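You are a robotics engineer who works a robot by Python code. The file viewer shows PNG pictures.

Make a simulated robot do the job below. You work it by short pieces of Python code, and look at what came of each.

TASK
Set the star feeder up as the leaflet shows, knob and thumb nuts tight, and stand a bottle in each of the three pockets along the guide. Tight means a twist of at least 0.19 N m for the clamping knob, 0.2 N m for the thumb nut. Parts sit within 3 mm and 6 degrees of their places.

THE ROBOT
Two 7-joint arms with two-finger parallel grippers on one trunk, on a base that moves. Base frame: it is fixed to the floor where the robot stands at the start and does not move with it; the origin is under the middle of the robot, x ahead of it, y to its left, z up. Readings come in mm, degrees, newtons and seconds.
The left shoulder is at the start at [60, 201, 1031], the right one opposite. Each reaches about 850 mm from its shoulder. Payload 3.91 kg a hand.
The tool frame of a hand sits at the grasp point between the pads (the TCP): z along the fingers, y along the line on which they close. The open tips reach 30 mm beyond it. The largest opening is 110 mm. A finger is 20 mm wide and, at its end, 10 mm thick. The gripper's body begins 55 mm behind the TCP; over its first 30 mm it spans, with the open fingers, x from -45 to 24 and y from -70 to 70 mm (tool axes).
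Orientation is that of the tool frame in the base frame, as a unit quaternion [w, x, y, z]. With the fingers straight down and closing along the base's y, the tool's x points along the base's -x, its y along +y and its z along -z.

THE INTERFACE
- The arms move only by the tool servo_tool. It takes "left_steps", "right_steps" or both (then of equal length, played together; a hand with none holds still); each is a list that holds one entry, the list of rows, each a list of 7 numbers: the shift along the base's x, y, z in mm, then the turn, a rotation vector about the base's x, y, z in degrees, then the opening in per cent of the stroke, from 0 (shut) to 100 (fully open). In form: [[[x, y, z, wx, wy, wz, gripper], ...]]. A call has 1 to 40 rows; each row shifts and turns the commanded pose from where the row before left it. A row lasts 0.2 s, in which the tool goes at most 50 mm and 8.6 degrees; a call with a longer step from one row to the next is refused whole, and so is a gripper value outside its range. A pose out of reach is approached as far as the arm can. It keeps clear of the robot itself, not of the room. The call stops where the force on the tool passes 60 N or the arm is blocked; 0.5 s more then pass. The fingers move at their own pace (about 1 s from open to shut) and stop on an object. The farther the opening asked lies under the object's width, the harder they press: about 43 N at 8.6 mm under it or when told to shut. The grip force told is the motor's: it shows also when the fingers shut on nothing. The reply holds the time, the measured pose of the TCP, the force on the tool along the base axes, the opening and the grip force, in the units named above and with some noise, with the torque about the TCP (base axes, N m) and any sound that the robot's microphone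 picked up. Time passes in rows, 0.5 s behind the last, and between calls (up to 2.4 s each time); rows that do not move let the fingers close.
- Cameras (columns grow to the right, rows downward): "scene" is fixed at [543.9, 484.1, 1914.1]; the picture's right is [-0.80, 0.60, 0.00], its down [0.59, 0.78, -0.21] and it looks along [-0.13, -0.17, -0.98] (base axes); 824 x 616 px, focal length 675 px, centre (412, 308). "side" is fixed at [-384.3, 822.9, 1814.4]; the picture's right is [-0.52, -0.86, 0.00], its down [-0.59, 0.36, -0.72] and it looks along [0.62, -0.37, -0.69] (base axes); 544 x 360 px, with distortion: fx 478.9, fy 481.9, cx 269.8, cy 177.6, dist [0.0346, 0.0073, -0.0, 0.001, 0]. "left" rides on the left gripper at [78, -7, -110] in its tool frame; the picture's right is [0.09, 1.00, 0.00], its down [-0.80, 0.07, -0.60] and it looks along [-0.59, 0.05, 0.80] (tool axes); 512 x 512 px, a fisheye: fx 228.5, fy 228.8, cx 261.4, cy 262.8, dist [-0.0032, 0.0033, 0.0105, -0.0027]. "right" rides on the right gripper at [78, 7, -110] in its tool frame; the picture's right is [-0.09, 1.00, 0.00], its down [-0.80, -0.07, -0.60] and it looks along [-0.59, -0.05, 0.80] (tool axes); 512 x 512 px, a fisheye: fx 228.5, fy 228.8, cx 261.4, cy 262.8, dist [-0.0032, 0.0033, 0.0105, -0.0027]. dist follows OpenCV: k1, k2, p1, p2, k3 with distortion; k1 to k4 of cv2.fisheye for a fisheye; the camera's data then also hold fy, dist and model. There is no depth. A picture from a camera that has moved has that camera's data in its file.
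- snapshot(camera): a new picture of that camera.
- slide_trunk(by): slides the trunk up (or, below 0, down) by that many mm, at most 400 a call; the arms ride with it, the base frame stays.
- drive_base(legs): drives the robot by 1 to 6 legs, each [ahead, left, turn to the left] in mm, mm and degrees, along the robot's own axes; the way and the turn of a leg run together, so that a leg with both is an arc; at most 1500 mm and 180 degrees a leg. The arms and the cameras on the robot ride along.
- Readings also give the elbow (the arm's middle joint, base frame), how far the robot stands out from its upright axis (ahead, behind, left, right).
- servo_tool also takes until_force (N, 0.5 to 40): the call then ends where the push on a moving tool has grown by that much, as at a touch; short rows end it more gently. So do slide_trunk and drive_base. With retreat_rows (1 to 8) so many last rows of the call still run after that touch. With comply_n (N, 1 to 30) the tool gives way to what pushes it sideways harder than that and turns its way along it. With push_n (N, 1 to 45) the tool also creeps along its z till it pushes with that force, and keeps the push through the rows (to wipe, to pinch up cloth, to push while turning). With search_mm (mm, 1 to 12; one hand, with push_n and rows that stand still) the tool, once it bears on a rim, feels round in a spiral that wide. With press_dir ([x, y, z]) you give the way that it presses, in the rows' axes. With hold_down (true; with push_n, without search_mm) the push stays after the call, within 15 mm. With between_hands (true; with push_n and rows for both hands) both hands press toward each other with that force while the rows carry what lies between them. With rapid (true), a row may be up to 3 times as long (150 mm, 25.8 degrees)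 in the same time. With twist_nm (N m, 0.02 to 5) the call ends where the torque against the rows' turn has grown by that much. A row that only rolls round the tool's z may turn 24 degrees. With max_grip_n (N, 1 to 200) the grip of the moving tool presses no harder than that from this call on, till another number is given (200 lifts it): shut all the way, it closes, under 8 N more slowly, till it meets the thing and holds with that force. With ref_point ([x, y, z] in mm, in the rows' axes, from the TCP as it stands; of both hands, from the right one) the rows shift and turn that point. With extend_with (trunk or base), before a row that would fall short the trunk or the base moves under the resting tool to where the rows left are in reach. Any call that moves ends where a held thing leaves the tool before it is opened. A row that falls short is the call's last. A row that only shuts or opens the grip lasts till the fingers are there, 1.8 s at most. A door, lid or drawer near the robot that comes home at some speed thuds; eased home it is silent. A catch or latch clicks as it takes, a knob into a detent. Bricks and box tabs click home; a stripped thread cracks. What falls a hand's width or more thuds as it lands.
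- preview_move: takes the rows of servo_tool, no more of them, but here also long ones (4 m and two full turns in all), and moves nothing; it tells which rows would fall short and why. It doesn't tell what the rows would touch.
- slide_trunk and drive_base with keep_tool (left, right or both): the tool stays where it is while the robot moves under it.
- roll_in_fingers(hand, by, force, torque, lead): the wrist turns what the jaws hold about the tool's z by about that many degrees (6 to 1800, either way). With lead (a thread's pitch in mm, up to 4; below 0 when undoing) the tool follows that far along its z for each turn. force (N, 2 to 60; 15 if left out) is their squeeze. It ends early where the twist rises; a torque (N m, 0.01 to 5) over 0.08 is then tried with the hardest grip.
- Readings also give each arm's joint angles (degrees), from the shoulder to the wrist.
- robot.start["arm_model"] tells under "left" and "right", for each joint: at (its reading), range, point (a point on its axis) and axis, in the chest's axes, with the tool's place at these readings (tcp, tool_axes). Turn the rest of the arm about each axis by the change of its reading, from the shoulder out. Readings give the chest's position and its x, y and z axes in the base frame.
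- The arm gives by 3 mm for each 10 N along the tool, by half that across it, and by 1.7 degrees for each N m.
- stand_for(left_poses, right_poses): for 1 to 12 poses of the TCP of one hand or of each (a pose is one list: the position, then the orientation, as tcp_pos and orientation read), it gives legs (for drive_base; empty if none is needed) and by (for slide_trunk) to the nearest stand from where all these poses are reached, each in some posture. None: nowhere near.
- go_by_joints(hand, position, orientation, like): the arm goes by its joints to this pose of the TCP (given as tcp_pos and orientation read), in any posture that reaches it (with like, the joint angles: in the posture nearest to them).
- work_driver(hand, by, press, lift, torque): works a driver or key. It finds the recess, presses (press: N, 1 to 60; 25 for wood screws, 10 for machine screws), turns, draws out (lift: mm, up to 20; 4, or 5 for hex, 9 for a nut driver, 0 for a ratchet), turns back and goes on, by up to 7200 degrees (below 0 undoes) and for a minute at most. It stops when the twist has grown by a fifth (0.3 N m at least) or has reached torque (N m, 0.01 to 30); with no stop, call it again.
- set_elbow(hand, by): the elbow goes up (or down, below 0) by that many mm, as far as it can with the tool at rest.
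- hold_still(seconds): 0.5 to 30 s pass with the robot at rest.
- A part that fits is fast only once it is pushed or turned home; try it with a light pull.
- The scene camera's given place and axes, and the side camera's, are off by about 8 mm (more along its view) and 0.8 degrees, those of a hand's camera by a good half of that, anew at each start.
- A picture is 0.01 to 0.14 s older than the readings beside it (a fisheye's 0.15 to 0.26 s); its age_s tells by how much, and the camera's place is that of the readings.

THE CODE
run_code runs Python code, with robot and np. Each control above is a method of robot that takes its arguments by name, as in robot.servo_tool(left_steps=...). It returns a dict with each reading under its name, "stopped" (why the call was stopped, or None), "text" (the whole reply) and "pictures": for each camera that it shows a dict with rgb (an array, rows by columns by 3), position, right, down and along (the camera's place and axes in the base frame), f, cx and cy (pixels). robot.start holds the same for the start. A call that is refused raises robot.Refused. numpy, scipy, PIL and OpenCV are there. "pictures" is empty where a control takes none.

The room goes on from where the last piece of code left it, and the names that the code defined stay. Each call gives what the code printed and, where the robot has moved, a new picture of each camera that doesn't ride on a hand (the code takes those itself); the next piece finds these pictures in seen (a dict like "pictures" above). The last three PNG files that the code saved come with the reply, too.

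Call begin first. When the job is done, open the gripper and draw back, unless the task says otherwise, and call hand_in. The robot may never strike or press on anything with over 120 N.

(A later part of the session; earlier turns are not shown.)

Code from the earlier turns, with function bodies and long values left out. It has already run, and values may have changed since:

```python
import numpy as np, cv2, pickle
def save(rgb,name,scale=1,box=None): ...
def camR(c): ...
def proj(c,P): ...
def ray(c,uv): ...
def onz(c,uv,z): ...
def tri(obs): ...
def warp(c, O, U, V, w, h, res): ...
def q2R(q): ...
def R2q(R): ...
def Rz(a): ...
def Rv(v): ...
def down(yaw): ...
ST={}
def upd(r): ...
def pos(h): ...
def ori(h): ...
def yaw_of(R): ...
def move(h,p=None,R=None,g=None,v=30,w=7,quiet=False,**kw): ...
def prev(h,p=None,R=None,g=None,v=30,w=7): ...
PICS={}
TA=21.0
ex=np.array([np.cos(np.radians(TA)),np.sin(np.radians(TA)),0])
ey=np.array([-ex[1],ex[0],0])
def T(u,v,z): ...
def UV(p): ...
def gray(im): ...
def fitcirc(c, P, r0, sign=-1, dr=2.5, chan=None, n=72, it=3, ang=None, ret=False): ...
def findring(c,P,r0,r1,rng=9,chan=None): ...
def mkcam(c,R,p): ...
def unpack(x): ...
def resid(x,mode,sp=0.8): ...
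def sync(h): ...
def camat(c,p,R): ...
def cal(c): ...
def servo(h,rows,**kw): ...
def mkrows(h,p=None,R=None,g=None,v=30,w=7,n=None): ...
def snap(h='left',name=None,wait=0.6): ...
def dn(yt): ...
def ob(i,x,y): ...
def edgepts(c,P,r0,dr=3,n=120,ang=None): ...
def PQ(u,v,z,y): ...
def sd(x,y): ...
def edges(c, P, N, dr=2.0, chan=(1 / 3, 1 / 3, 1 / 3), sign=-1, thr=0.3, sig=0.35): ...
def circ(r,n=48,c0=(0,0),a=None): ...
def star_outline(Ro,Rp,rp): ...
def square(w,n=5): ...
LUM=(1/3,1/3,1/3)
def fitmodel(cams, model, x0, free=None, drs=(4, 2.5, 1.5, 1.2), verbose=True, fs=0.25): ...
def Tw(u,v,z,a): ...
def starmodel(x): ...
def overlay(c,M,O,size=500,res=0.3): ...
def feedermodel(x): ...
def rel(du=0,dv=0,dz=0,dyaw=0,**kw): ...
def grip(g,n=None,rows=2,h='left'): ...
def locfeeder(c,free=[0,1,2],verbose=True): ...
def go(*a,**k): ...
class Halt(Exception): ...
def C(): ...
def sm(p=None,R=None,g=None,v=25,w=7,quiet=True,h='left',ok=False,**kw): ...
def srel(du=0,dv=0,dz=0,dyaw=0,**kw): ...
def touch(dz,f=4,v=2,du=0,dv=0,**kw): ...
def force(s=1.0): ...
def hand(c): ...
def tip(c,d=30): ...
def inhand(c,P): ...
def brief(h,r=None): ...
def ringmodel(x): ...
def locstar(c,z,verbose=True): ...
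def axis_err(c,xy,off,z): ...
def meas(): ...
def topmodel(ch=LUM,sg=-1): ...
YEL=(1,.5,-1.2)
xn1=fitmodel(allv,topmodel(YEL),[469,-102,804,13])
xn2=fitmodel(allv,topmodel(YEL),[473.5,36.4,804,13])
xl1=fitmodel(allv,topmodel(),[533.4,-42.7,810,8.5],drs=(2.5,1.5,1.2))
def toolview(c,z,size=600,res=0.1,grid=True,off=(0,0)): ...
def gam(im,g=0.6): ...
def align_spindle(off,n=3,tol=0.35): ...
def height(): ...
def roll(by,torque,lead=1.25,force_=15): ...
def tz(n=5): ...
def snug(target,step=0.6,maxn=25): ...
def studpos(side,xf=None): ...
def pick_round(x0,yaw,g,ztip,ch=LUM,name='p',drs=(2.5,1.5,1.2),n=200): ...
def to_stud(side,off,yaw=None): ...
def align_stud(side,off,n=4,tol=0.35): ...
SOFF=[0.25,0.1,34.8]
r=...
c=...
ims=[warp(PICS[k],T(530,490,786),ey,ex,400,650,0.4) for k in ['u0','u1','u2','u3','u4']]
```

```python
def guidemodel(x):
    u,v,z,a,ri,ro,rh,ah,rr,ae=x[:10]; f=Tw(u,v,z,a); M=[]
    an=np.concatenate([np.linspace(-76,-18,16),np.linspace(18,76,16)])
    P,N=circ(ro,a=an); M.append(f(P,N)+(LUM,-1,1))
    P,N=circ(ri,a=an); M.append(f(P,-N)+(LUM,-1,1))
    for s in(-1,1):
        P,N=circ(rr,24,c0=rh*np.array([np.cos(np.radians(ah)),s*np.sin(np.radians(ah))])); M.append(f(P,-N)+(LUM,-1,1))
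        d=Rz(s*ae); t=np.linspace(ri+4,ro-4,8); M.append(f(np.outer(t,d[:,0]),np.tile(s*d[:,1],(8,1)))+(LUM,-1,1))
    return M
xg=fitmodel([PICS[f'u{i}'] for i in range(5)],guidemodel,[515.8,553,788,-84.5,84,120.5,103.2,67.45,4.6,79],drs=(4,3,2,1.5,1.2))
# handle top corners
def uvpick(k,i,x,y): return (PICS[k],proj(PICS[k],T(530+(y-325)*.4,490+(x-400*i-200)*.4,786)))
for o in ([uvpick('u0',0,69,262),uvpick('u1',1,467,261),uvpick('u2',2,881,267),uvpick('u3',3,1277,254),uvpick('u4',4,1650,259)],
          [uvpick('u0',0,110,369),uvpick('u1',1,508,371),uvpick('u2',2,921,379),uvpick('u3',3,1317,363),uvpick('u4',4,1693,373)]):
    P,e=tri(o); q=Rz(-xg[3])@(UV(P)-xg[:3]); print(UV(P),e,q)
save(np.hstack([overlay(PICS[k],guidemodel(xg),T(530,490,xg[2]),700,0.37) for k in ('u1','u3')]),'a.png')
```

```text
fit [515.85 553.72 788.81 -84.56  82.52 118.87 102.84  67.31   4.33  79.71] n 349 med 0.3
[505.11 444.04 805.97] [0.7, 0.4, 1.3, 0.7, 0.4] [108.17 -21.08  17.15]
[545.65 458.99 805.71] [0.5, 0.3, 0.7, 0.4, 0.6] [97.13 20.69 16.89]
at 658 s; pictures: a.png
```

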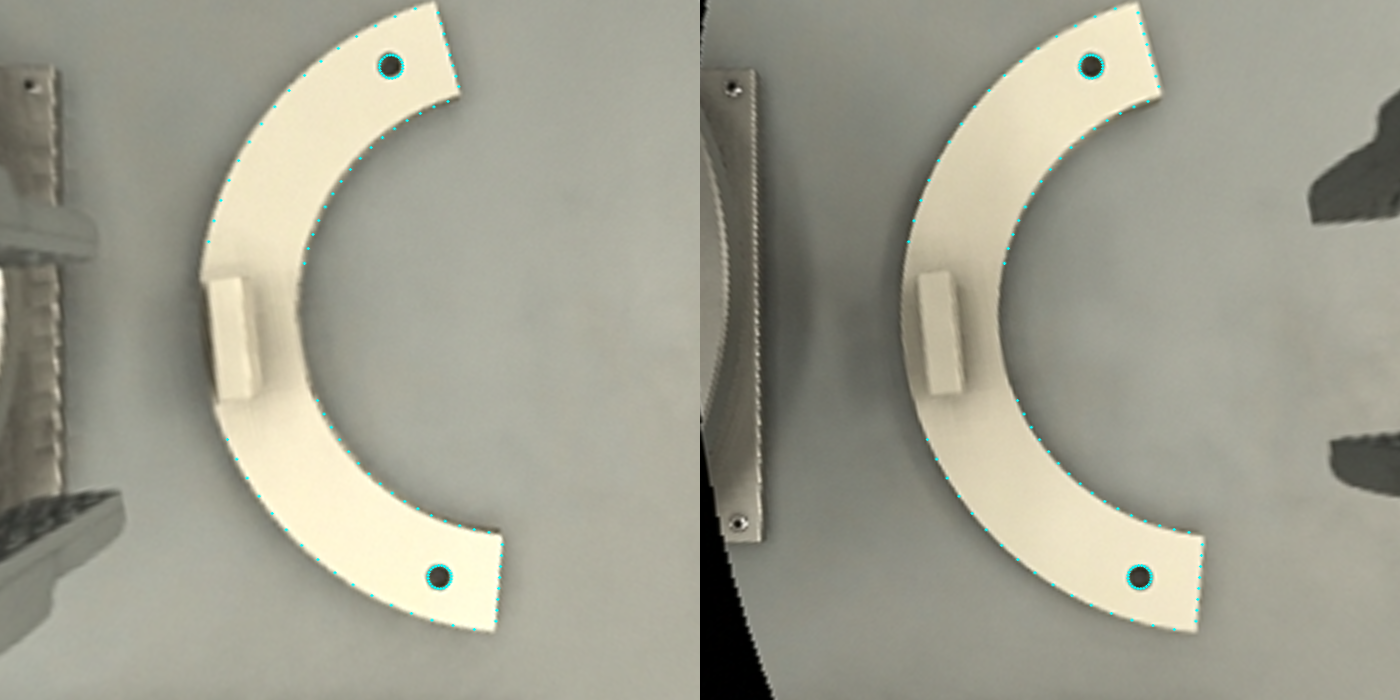

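```python
GP=[82.8,119.3,103.2,67.4,4.4,79.7]
def handle(x,r=103): return np.array([x[0]+r*np.cos(np.radians(x[3])),x[1]+r*np.sin(np.radians(x[3])),x[2]])
sm(T(526,453,890),dn(-84.5),g=53); sm(T(526,453,848),v=12)
for it in range(2):
    c=snap('left'); x=fitmodel([c],guidemodel,[515.85,553.7,788,-84.56]+GP,free=[0,1,2,3]); d=handle(x)-tip(c); print(hand(c),d,ST['left_joint angles'])
    srel(d[0]*.85,d[1]*.85,0,x[3]-hand(c)[1])
    if it==0: touch(-18,f=3,v=3)
touch(-16,f=2.5,v=1.5); srel(0,0,0.2)
grip(0,200,rows=4); force(0.6)
srel(0,0,8,v=2); force()
def guidemodel6(x):
    # with tilt (degrees) about the guide's own axes, at the handle
    M=guidemodel([0,0,0,-TA]+list(x[6:])); R=Rz(TA+x[3])@Rv([x[4],x[5],0]); o=T(*x[:3])
    return [((m[0]-[103,0,0])@R.T+o,m[1]@R.T)+tuple(m[2:]) for m in M]
c=snap('left','gheld'); x6=fitmodel([c],guidemodel6,list(tip(c,30))+[hand(c)[1],0,0]+GP,free=[0,1,2,3,4,5]); print(hand(c),inhand(c,x6[:3]))
save(np.hstack([overlay(c,guidemodel6(x6),T(530,490,x6[2]),700,0.37),cv2.resize(c['rgb'],(700,700))]),'a.png')
```

```text
fit [516.77 554.41 787.7  -84.55  82.8  119.3  103.2   67.4    4.4   79.7 ] n 69 med 0.09
(array([524.62, 452.34, 847.95]), -84.43, array([-0.12, -0.33])) [  1.99  -0.29 -30.26] [94.4, 37.7, 6.8, 86.7, -7.0, 36.3, -134.6]
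l t=663.8 uvz=[525.97 453.53 830.3 ] cmd=[527.69 452.75 830.  ] yawT=-84.4 tilt=[-0.13, -0.39] F=[0.2  0.24 0.3 ] T=[0.02 0.02 0.01] gap=58.7 gf=0.1
fit [515.57 553.71 787.01 -84.54  82.8  119.3  103.2   67.4    4.4   79.7 ] n 69 med 0.13
(array([525.24, 452.74, 830.53]), -84.42, array([-0.16, -0.37])) [  0.21  -1.37 -13.52] [94.1, 40.3, 6.5, 85.5, -7.3, 34.9, -134.3]
l t=667.3 uvz=[527.04 452.16 818.5 ] cmd=[527.04 452.16 818.5 ] yawT=-84.3 tilt=[-0.04, -0.32] F=[-0.91  0.99  1.6 ] T=[ 0.03 -0.03  0.  ] gap=58.7 gf=0.1 | stopped in row 10 (left hand): the force on the tool changed by as much as was asked; the commanded pose now lies on the row's line, as far along as the tool got
l t=669.0 uvz=[526.84 452.45 818.7 ] cmd=[527.04 452.16 818.7 ] yawT=-84.4 tilt=[-0.13, -0.39] F=[ 0.55 -0.53  1.1 ] T=[-0.04  0.13  0.03] gap=43.2 gf=43.1
  mean F [0.88 0.04 0.95] T [-0.06  0.09 -0.03] z 818.7 gap 43.2
  mean F [ 0.04  0.18 -1.33] T [-0.01  0.01 -0.01] z 826.9 gap 43.2
fit [526.42 449.94 796.04 -84.37   0.27  -0.12  82.8  119.3  103.2   67.4    4.4   79.7 ] n 70 med 0.09
(array([526.07, 450.13, 826.59]), -84.42, array([-0.04, -0.36])) [-0.03  0.37 30.54]
at 673 s; pictures: scene, side, a.png
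```

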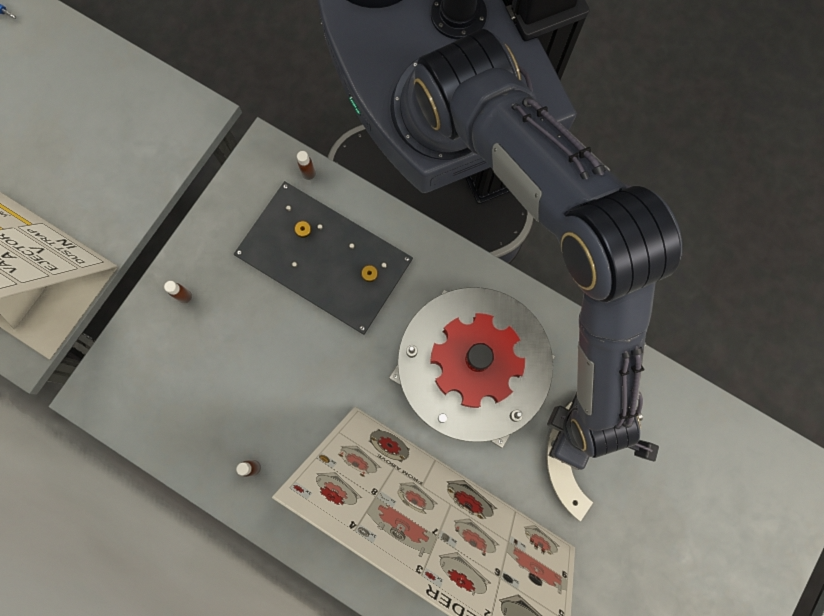

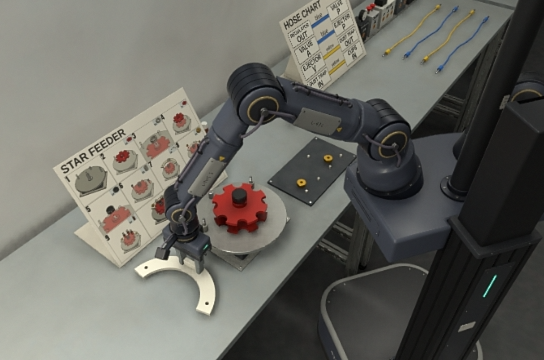

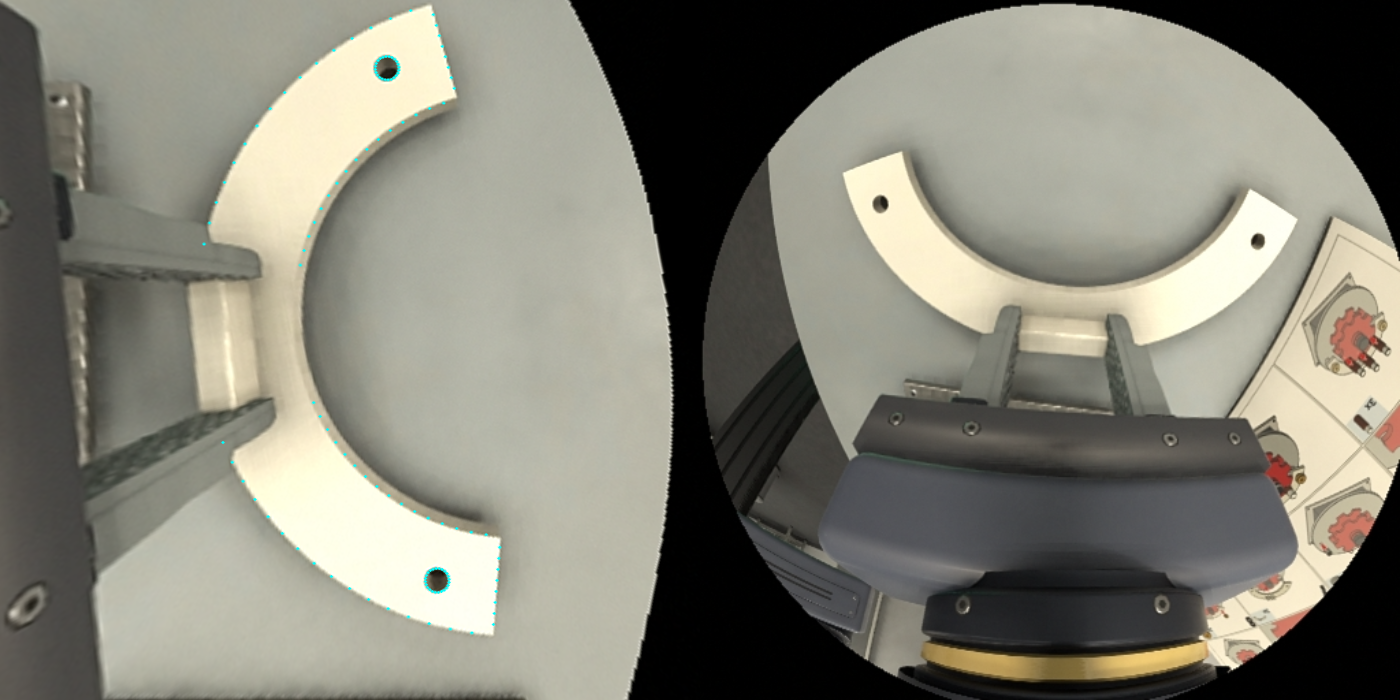

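```python
sm(T(526,455,967),v=14)
sm(T(580,380,967),dn(-35),v=12,w=4)
sm(T(617.6,271.1,967),dn(0.6),v=12,w=4)
sm(T(617.6,271.1,930),v=8)
def gmeas():
    c=snap('left'); x6=fitmodel([c],guidemodel6,list(tip(c,30.5))+[hand(c)[1],0,0]+GP,free=[0,1,2,3,4,5],verbose=False)
    xf=locfeeder(c,verbose=False); xs=locstar(c,886,verbose=False)
    R=Rz(x6[3])@Rv([x6[4],x6[5],0]); H={}
    for s_,sg in(('R',-1),('L',1)): H[s_]=x6[:3]+R@(np.array([103.2*np.cos(np.radians(67.4))-103,sg*103.2*np.sin(np.radians(67.4)),-8]))
    e={s_:studpos(s_,xf)-H[s_] for s_ in 'RL'}
    print('xf',xf[:3],'xs',xs[:4],'g',x6[:6],inhand(c,x6[:3]),'errR',e['R'],'errL',e['L'])
    return c,x6,xf,e
c,x6,xf,e=gmeas()
save(np.hstack([overlay(c,guidemodel6(x6),T(550,270,x6[2]),700,0.37),overlay(c,feedermodel(xf),T(*xf[:3]),700,0.45)]),'a.png'); save(c['rgb'],'b.png',2)
```

```text
xf [516.18 270.02 839.39] xs [515.06 269.71 885.43   0.39] g [615.68 271.26 898.77   0.44   0.21   0.27] [ 0.    0.53 30.57] errR [ 3.71 -0.38 -7.33] errL [ 3.17 -0.37 -8.01]
at 685 s; pictures: scene, side, a.png, b.png
```

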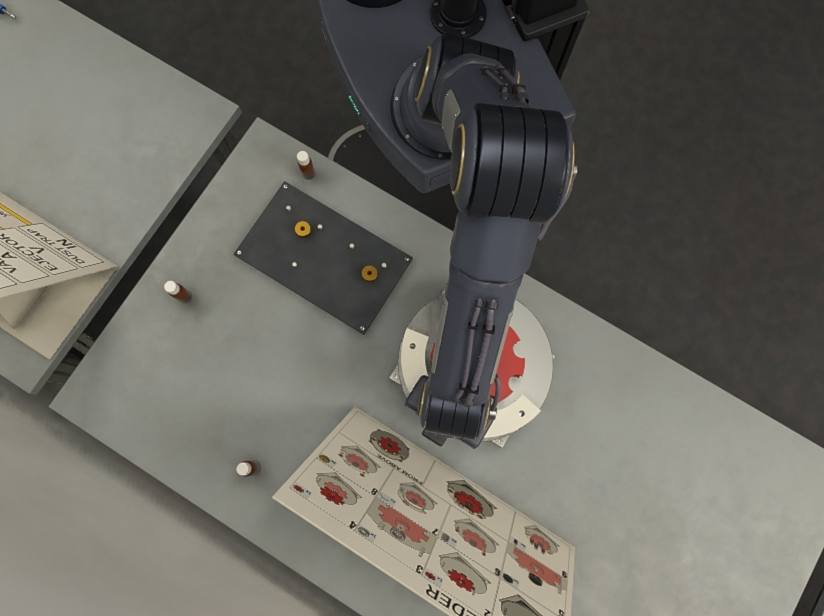

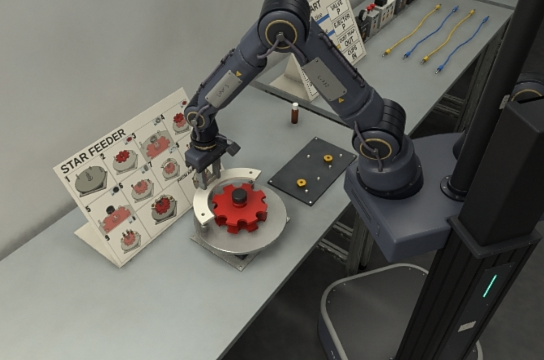

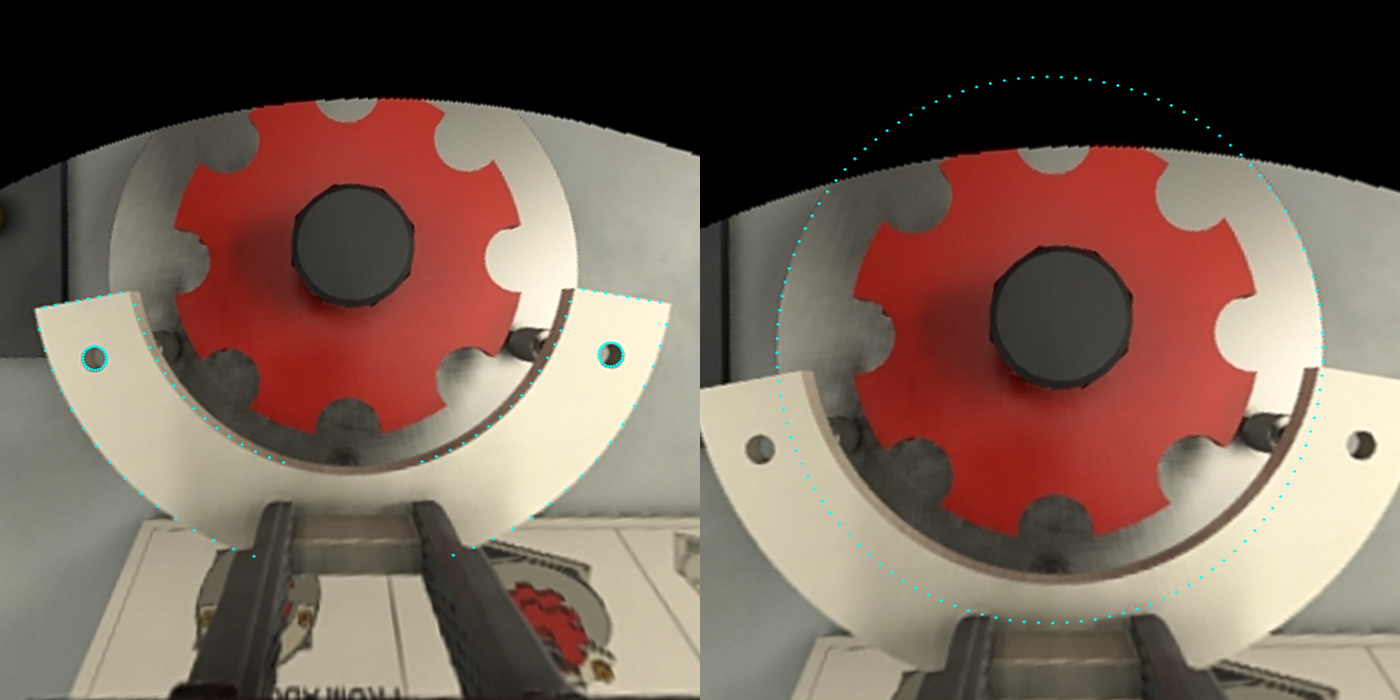

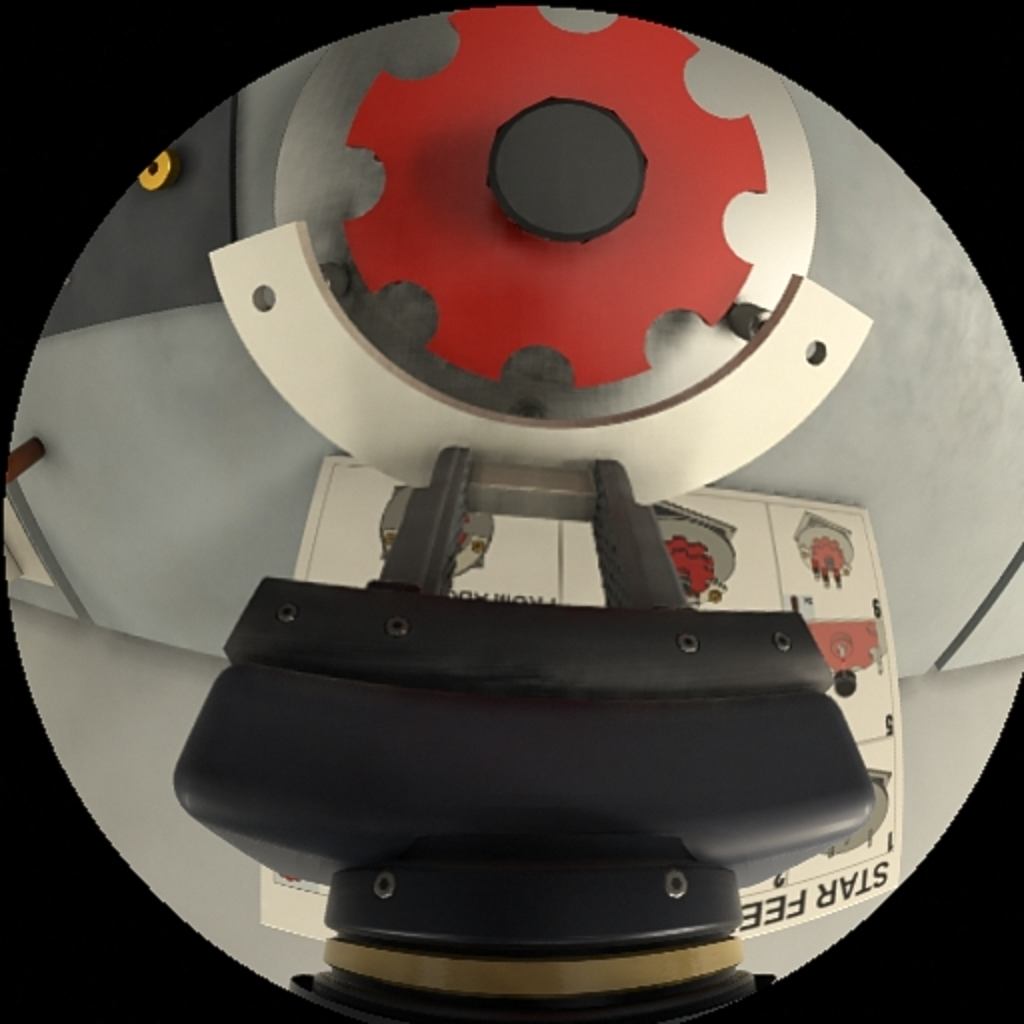

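```python
def feeder_from_star(xs): return np.array([xs[0]-0.8,xs[1]+0.2,xs[2]-46.1,0.6,122.9])
def gmeas():
    c=snap('left'); x6=fitmodel([c],guidemodel6,list(tip(c,30.5))+[hand(c)[1],0,0]+GP,free=[0,1,2,3,4,5],verbose=False)
    xs=locstar(c,886,verbose=False); xf=feeder_from_star(xs)
    R=Rz(x6[3])@Rv([x6[4],x6[5],0]); H={}
    for s_,sg in(('R',-1),('L',1)): H[s_]=x6[:3]+R@(np.array([103.2*np.cos(np.radians(67.4))-103,sg*103.2*np.sin(np.radians(67.4)),-8]))
    e={s_:studpos(s_,xf)-H[s_] for s_ in 'RL'}
    print('xs',xs[:4],'g',x6[:6],inhand(c,x6[:3]),'errR',e['R'],'errL',e['L'])
    return c,x6,xs,e
for it in range(6):
    c,x6,xs,e=gmeas(); d=(e['R']+e['L'])/2; da=(xs[3]+0.22)-x6[3]
    if it>0 and np.linalg.norm(d[:2])<0.4 and abs(da)<0.15: break
    if it==5: break
    k=0.8 if it==0 else 0.6
    srel(k*d[0],k*d[1],d[2]+2.5 if it==0 else 0,0.7*da,v=3)
r=touch(-12,f=3,v=0.6); force()
c,x6,xs,e=gmeas(); save(c['rgb'],'b.png',2)
```

```text
xs [515.04 269.74 885.48   0.39] g [615.67 271.19 898.8    0.44   0.27   0.32] [ 0.01  0.45 30.59] errR [ 1.78 -0.39 -7.32] errL [ 1.25 -0.38 -8.22]
xs [516.3  269.43 885.62   0.38] g [618.05 270.47 894.17   0.43   0.15   0.29] [ 0.01  0.65 30.59] errR [ 0.67  0.03 -2.73] errL [ 0.11  0.04 -3.22]
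xs [515.5  270.82 885.23   0.45] g [617.97 272.15 893.82   0.49   0.12   0.27] [ 0.01  0.8  30.54] errR [-0.14 -0.2  -2.8 ] errL [-0.52 -0.18 -3.19]
xs [515.6  270.09 886.19   0.39] g [617.98 270.17 893.56   0.91   0.48   0.34] [-0.01  0.09 30.58] errR [-0.75  1.46 -1.04] errL [ 0.27  1.49 -2.65]
xs [515.63 270.18 886.54   0.42] g [617.39 271.62 894.53   0.44   0.18   0.32] [ 0.01  0.61 30.55] errR [ 0.65 -0.38 -2.13] errL [ 0.12 -0.37 -2.74]
xs [515.64 270.18 886.53   0.41] g [617.4  271.6  894.52   0.43   0.18   0.28] [ 0.    0.58 30.56] errR [ 0.67 -0.35 -2.1 ] errL [ 0.11 -0.34 -2.71]
l t=696.1 uvz=[617.02 270.23 912.8 ] cmd=[618.93 271.36 912.73] yawT=0.6 tilt=[-0.25, -0.07] F=[-0.72 -0.47 -1.5 ] T=[ 0.01 -0.04 -0.03] gap=43.2 gf=42.9
  mean F [-0.2   0.17 -1.42] T [ 0.   -0.05 -0.02] z 912.9 gap 43.2
xs [515.46 269.15 885.75   0.41] g [616.86 270.   882.22   0.56   0.64   0.53] [-0.04 -0.39 30.74] errR [0.85 0.28 9.91] errL [0.7  0.31 7.79]
at 698 s; pictures: scene, side, b.png
```

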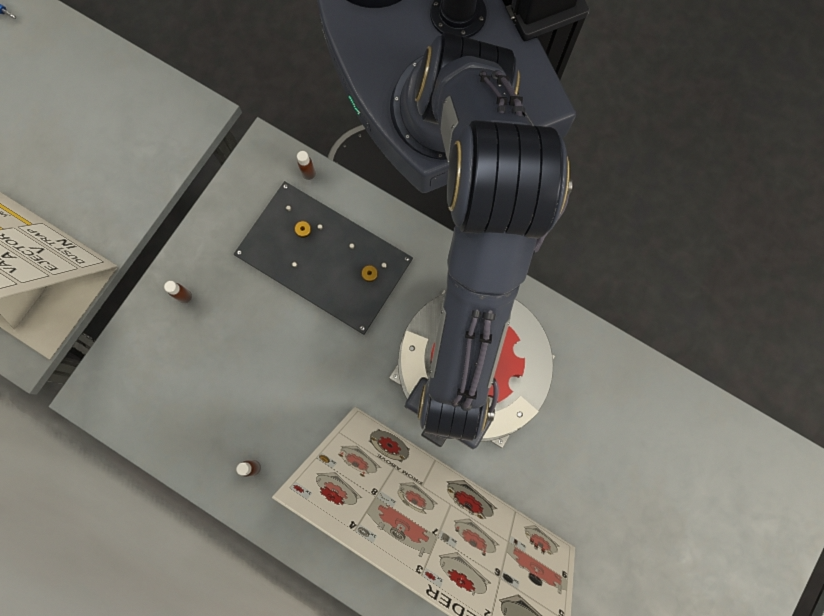

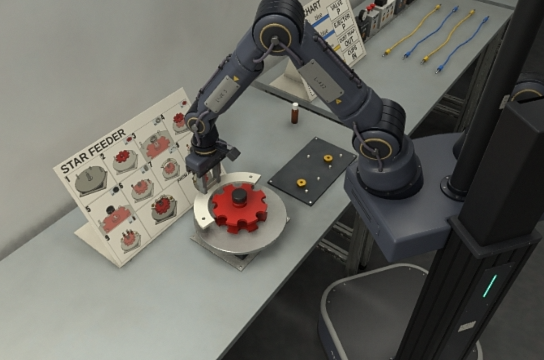

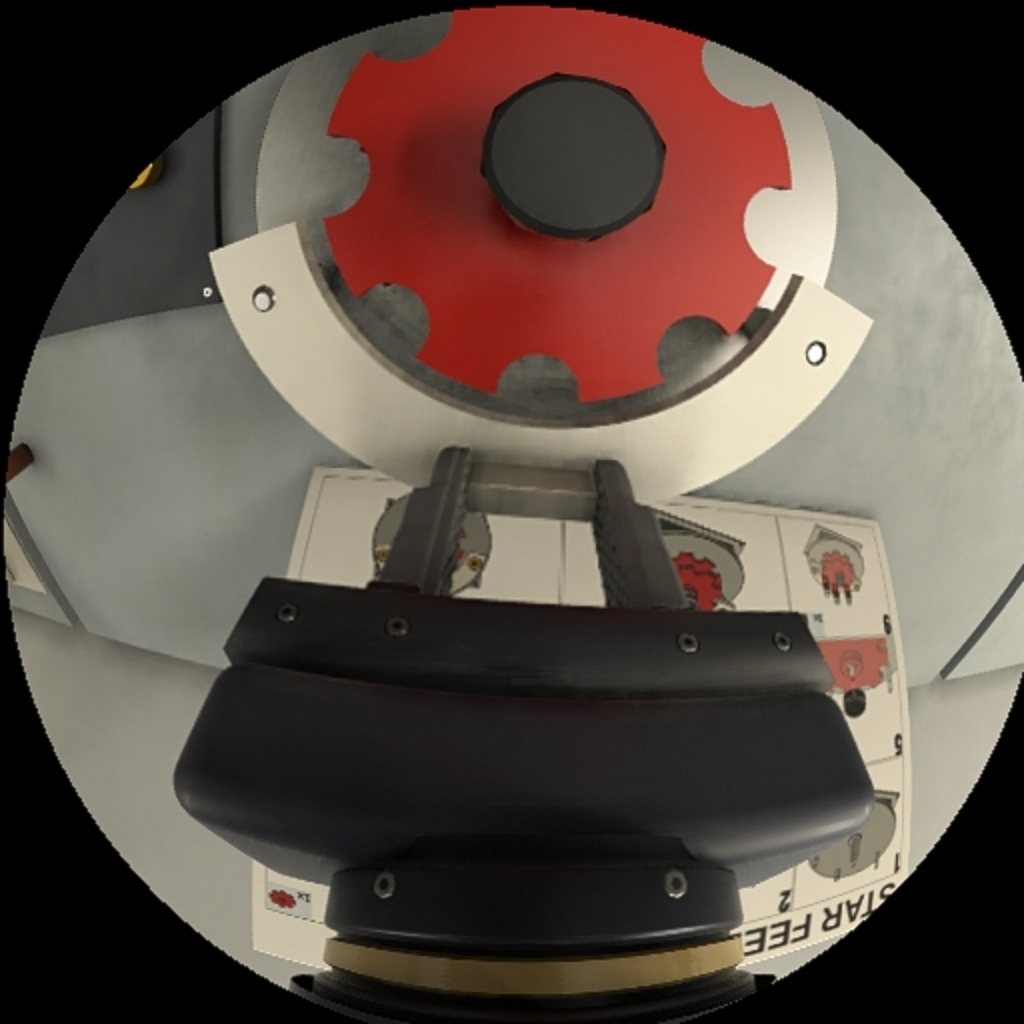

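```python
r=touch(-20,f=5,v=1.0); force()
assert pos('left')[2]<901
grip(53,rows=3); srel(0,0,40,v=10)
c=snap('left','gdone'); xs=locstar(c,886); xg2=fitmodel([c],guidemodel,[514.6,270,868,0.6]+GP,free=[0,1,2,3]); save(c['rgb'],'b.png',2)
srel(0,0,30,v=15); sm(T(560,80,960),dn(0))
```

```text
l t=701.5 uvz=[618.1  270.24 900.7 ] cmd=[618.1  270.24 900.7 ] yawT=0.6 tilt=[-0.25, -0.07] F=[-0.24  0.2  -0.3 ] T=[ 0.02 -0.02  0.02] gap=43.2 gf=42.9 | stopped in row 16 (left hand): the force on the tool changed by as much as was asked; the commanded pose now lies on the row's line, as far along as the tool got
  mean F [-0.01 -0.26 -1.04] T [-0.01 -0.05 -0.03] z 900.7 gap 43.2
l t=703.4 uvz=[617.95 270.41 901.  ] cmd=[618.1  270.24 900.7 ] yawT=0.6 tilt=[-0.25, -0.07] F=[ 0.14 -0.48 -0.4 ] T=[0.   0.01 0.  ] gap=58.0 gf=0.2
fit [515.79 270.66 886.97   0.33  11.9   71.35  69.1   13.3   16.3   20.  ] n 92 med 0.11
fit [515.42 271.12 870.24   0.43  82.8  119.3  103.2   67.4    4.4   79.7 ] n 64 med 0.15
at 710 s; pictures: scene, side, b.png
```

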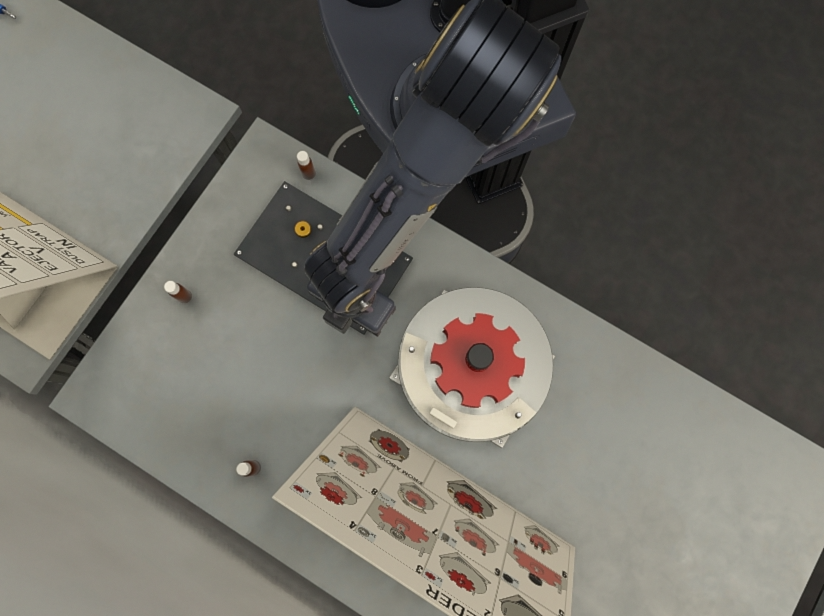

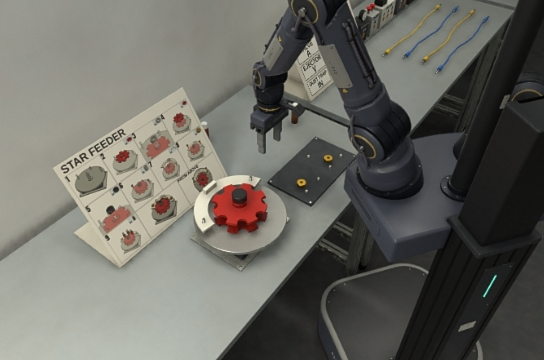

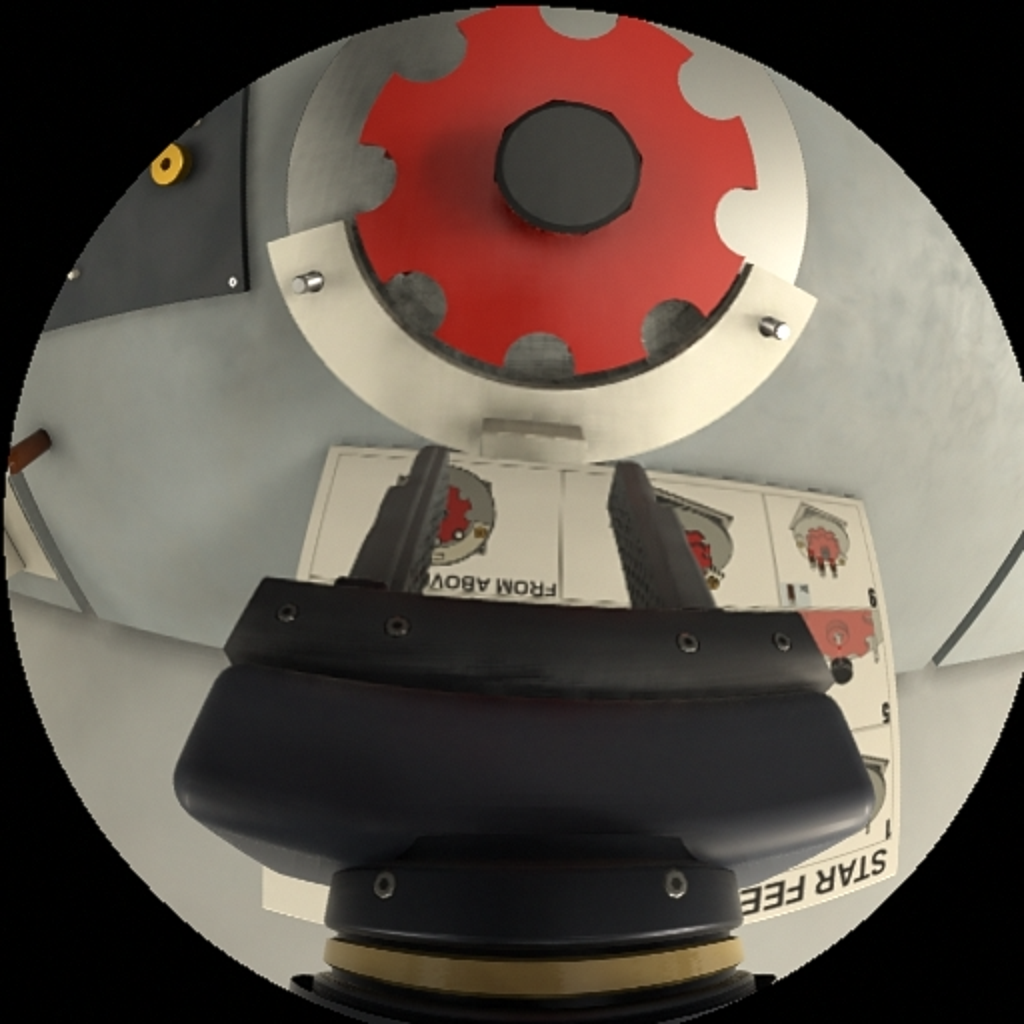

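```python
def pick_round(x0,yaw,g,ztip,ch=LUM,name='p',drs=(2.5,1.5,1.2),n=200):
    sm(T(x0[0],x0[1],C()[2] if C()[2]<900 else 900),dn(yaw),g=g); sm(T(x0[0],x0[1],x0[2]+42),v=14)
    for it in range(2):
        c=snap('left'); x=fitmodel([c],topmodel(ch),x0,free=[0,1,3],drs=(4,)+drs); d=x[:2]-tip(c)[:2]; print(hand(c),d,ST['left_joint angles'])
        srel(.7*d[0],.7*d[1],0)
        touch((ztip-tip(c)[2])*(0.6 if it==0 else 1),f=3,v=2.5)
    for it in range(3):
        c=snap('left'); x=fitmodel([c],topmodel(ch),x0,free=[0,1,3],drs=drs); d=x[:2]-tip(c)[:2]; print(hand(c),d)
        if abs(d@UV(c['hR'][:,0])[:2])<0.3 and np.linalg.norm(d)<0.8: break
        srel(.6*d[0],.6*d[1],0)
    grip(0,n,rows=4); c0=snap('left'); zt=hand(c0)[0][2]-x0[2]
    srel(0,0,28,v=6); force(0.6)
    c=snap('left',name); x=fitmodel([c],topmodel(ch),list(tip(c,zt))+[x0[3]],free=[0,1,3],drs=drs); off=inhand(c,x[:3]); print('top in hand',off)
    im=gam(toolview(c,zt,600,0.07),0.7); cv2.circle(im,(int(300+off[1]/.07),int(300-off[0]/.07)),int(x[3]/.07),(0,255,255),1)
    save(np.hstack([im,cv2.resize(c['rgb'],(600,600))]),'a.png')
    return off
sm(T(500,45,930),dn(-23),g=36)
offN=pick_round(xn2,-23,36,792,ch=YEL,name='n2held')
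```

```text
fit [473.26  37.79 802.71  13.37] n 48 med 0.14
(array([473.85,  36.92, 843.91]), -22.74, array([-0.02,  0.36])) [-0.58  0.67] [-4.7, 45.2, -39.9, 138.5, -60.3, -9.9, 48.8]
l t=717.8 uvz=[471.86  37.17 830.6 ] cmd=[473.19  37.29 831.57] yawT=-22.7 tilt=[0.02, 0.36] F=[-0.44  0.81 -0.3 ] T=[0.   0.04 0.01] gap=39.0 gf=0.1
fit [473.23  36.89 802.71  13.31] n 48 med 0.13
(array([472.62,  36.87, 830.58]), -22.79, array([-0.  ,  0.35])) [ 0.62 -0.16] [-5.5, 50.4, -41.9, 137.8, -57.1, -14.5, 47.0]
l t=720.1 uvz=[473.68  37.44 822.5 ] cmd=[473.62  37.17 822.99] yawT=-22.7 tilt=[0.02, 0.36] F=[-0.33 -0.3   0.2 ] T=[-0.03 -0.04  0.05] gap=39.0 gf=0.0
fit [473.46  37.48 802.71  13.43] n 48 med 0.12
(array([473.29,  37.11, 822.75]), -22.75, array([0.02, 0.28])) [0.15 0.22]
l t=722.3 uvz=[473.34  37.67 823.  ] cmd=[473.62  37.17 822.99] yawT=-22.7 tilt=[-0.08, 0.4] F=[-0.38  0.68  0.  ] T=[0.02 0.02 0.04] gap=25.6 gf=42.9
  mean F [ 0.3  -0.12 -0.57] T [0.02 0.02 0.01] z 850.5 gap 25.6
fit [474.44  36.88 829.76  13.23] n 47 med 0.21
top in hand [ 0.01  0.5  20.38]
at 726 s; pictures: scene, side, a.png
```

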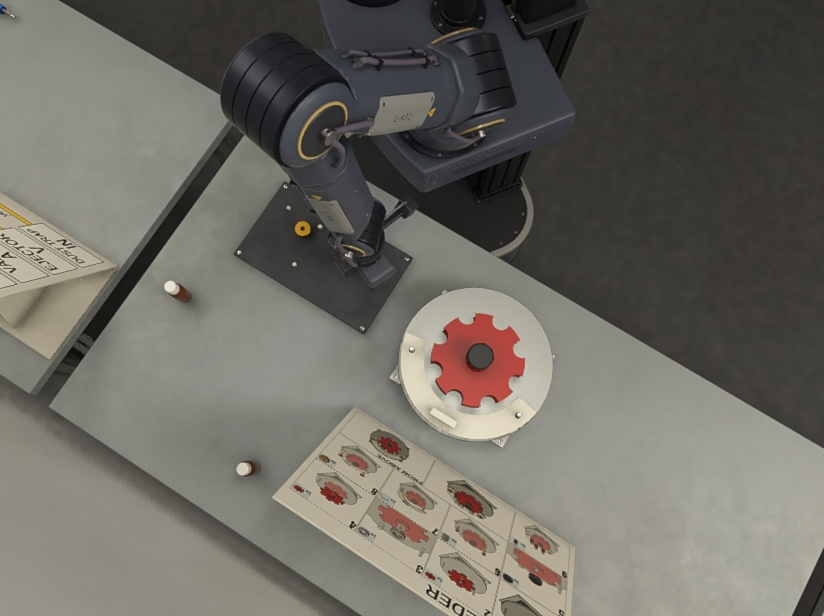

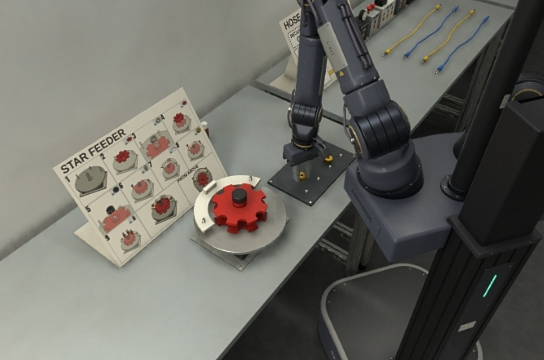

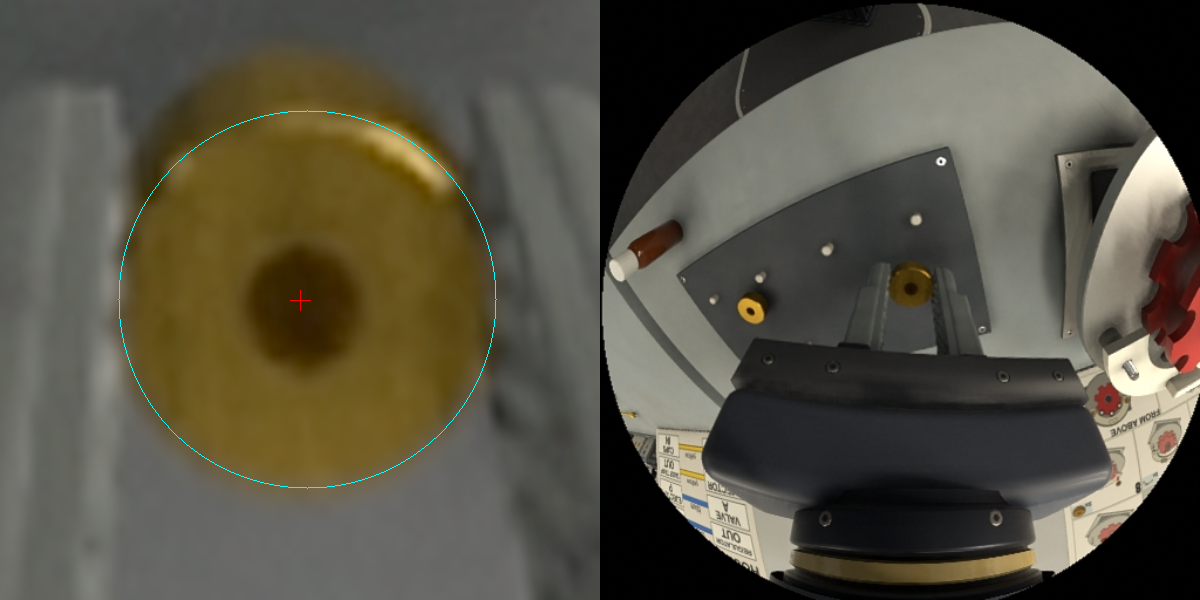

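```python
hm=topmodel((1,0,0),+1)
for x0 in (xn1,xn2):
    vs=[PICS[k] for k in ['k0','k1','k3','k4','r0','r1','rheld','sl1held','sl2held','t1','t2','t3','t4','t6','t7']]
    xh=fitmodel(vs,hm,[x0[0],x0[1],803,4.1],drs=(2,1.5,1.2))
ZN=xh[2]
c=PICS['n2held']; zt=20.38-(ZN-802.71); x=fitmodel([c],hm,list(tip(c,zt))+[4.1],free=[0,1,3],drs=(2,1.5,1.2)); off=inhand(c,x[:3]); print(off)
def locfeeder(c,free=None,verbose=True): return feeder_from_star(locstar(c,886,verbose=verbose))
NOFF=[off[0],0.15,34]
c,gap=to_stud('L',NOFF)
save(c['rgb'],'a.png',2)
r=touch(-16,f=3,v=0.7); force()
c=snap('left'); print(hand(c),ST['left_joint angles']); save(c['rgb'],'b.png',2)
```

```text
fit [ 469.19 -103.55  802.3     4.09] n 672 med 0.38
fit [473.62  37.01 802.87   4.03] n 720 med 0.41
fit [474.77  36.44 829.92   4.14] n 48 med 0.1
[-0.47  0.22 20.22]
xf [514.1  270.94 840.48] (array([552.85, 367.31, 925.72]), 67.84, array([-0.01,  0.26])) err [-0.22 -1.32] gap 7.2
xf [514.38 270.2  839.84] (array([553.47, 365.42, 924.28]), 67.85, array([-0.06,  0.22])) err [-0.52 -0.14] gap 6.4
l t=738.6 uvz=[553.31 366.56 920.4 ] cmd=[553.03 364.9  921.06] yawT=67.9 tilt=[-0.05, 0.11] F=[-0.5  -0.45  0.1 ] T=[-0.01  0.01 -0.01] gap=25.6 gf=43.0
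xf [514.35 270.55 840.24] (array([553.04, 366.56, 920.72]), 67.86, array([-0.04,  0.12])) err [-0.14 -0.87] gap 2.5
xf [514.35 270.53 840.27] (array([553.05, 366.56, 920.77]), 67.86, array([-0.04,  0.12])) err [-0.14 -0.9 ] gap 2.5
xf [514.1  269.73 839.24] (array([552.98, 364.54, 918.97]), 67.85, array([-0.09,  0.13])) err [-0.3   0.31] gap 1.7
xf [514.07 269.65 839.21] (array([552.98, 364.54, 918.97]), 67.86, array([-0.09,  0.13])) err [-0.33  0.24] gap 1.8
xf [514.14 270.22 839.79] (array([553.05, 366.2 , 919.75]), 67.86, array([-0.07,  0.1 ])) err [-0.34 -0.83] gap 2.0
l t=746.5 uvz=[553.44 366.61 910.2 ] cmd=[553.44 366.61 910.2 ] yawT=67.9 tilt=[-0.05, 0.11] F=[ 0.78  1.2  -1.2 ] T=[-0.02  0.02 -0.04] gap=25.6 gf=42.5 | stopped in row 14 (left hand): the force on the tool changed by as much as was asked; the commanded pose now lies on the row's line, as far along as the tool got
  mean F [ 1.14  0.98 -0.88] T [ 0.01  0.01 -0.01] z 910.2 gap 25.6
(array([552.69, 365.6 , 910.39]), 67.82, array([-0.05,  0.16])) [67.1, 25.0, -15.6, 100.2, 5.3, 35.7, 18.6]
at 748 s; pictures: scene, side, a.png, b.png
```

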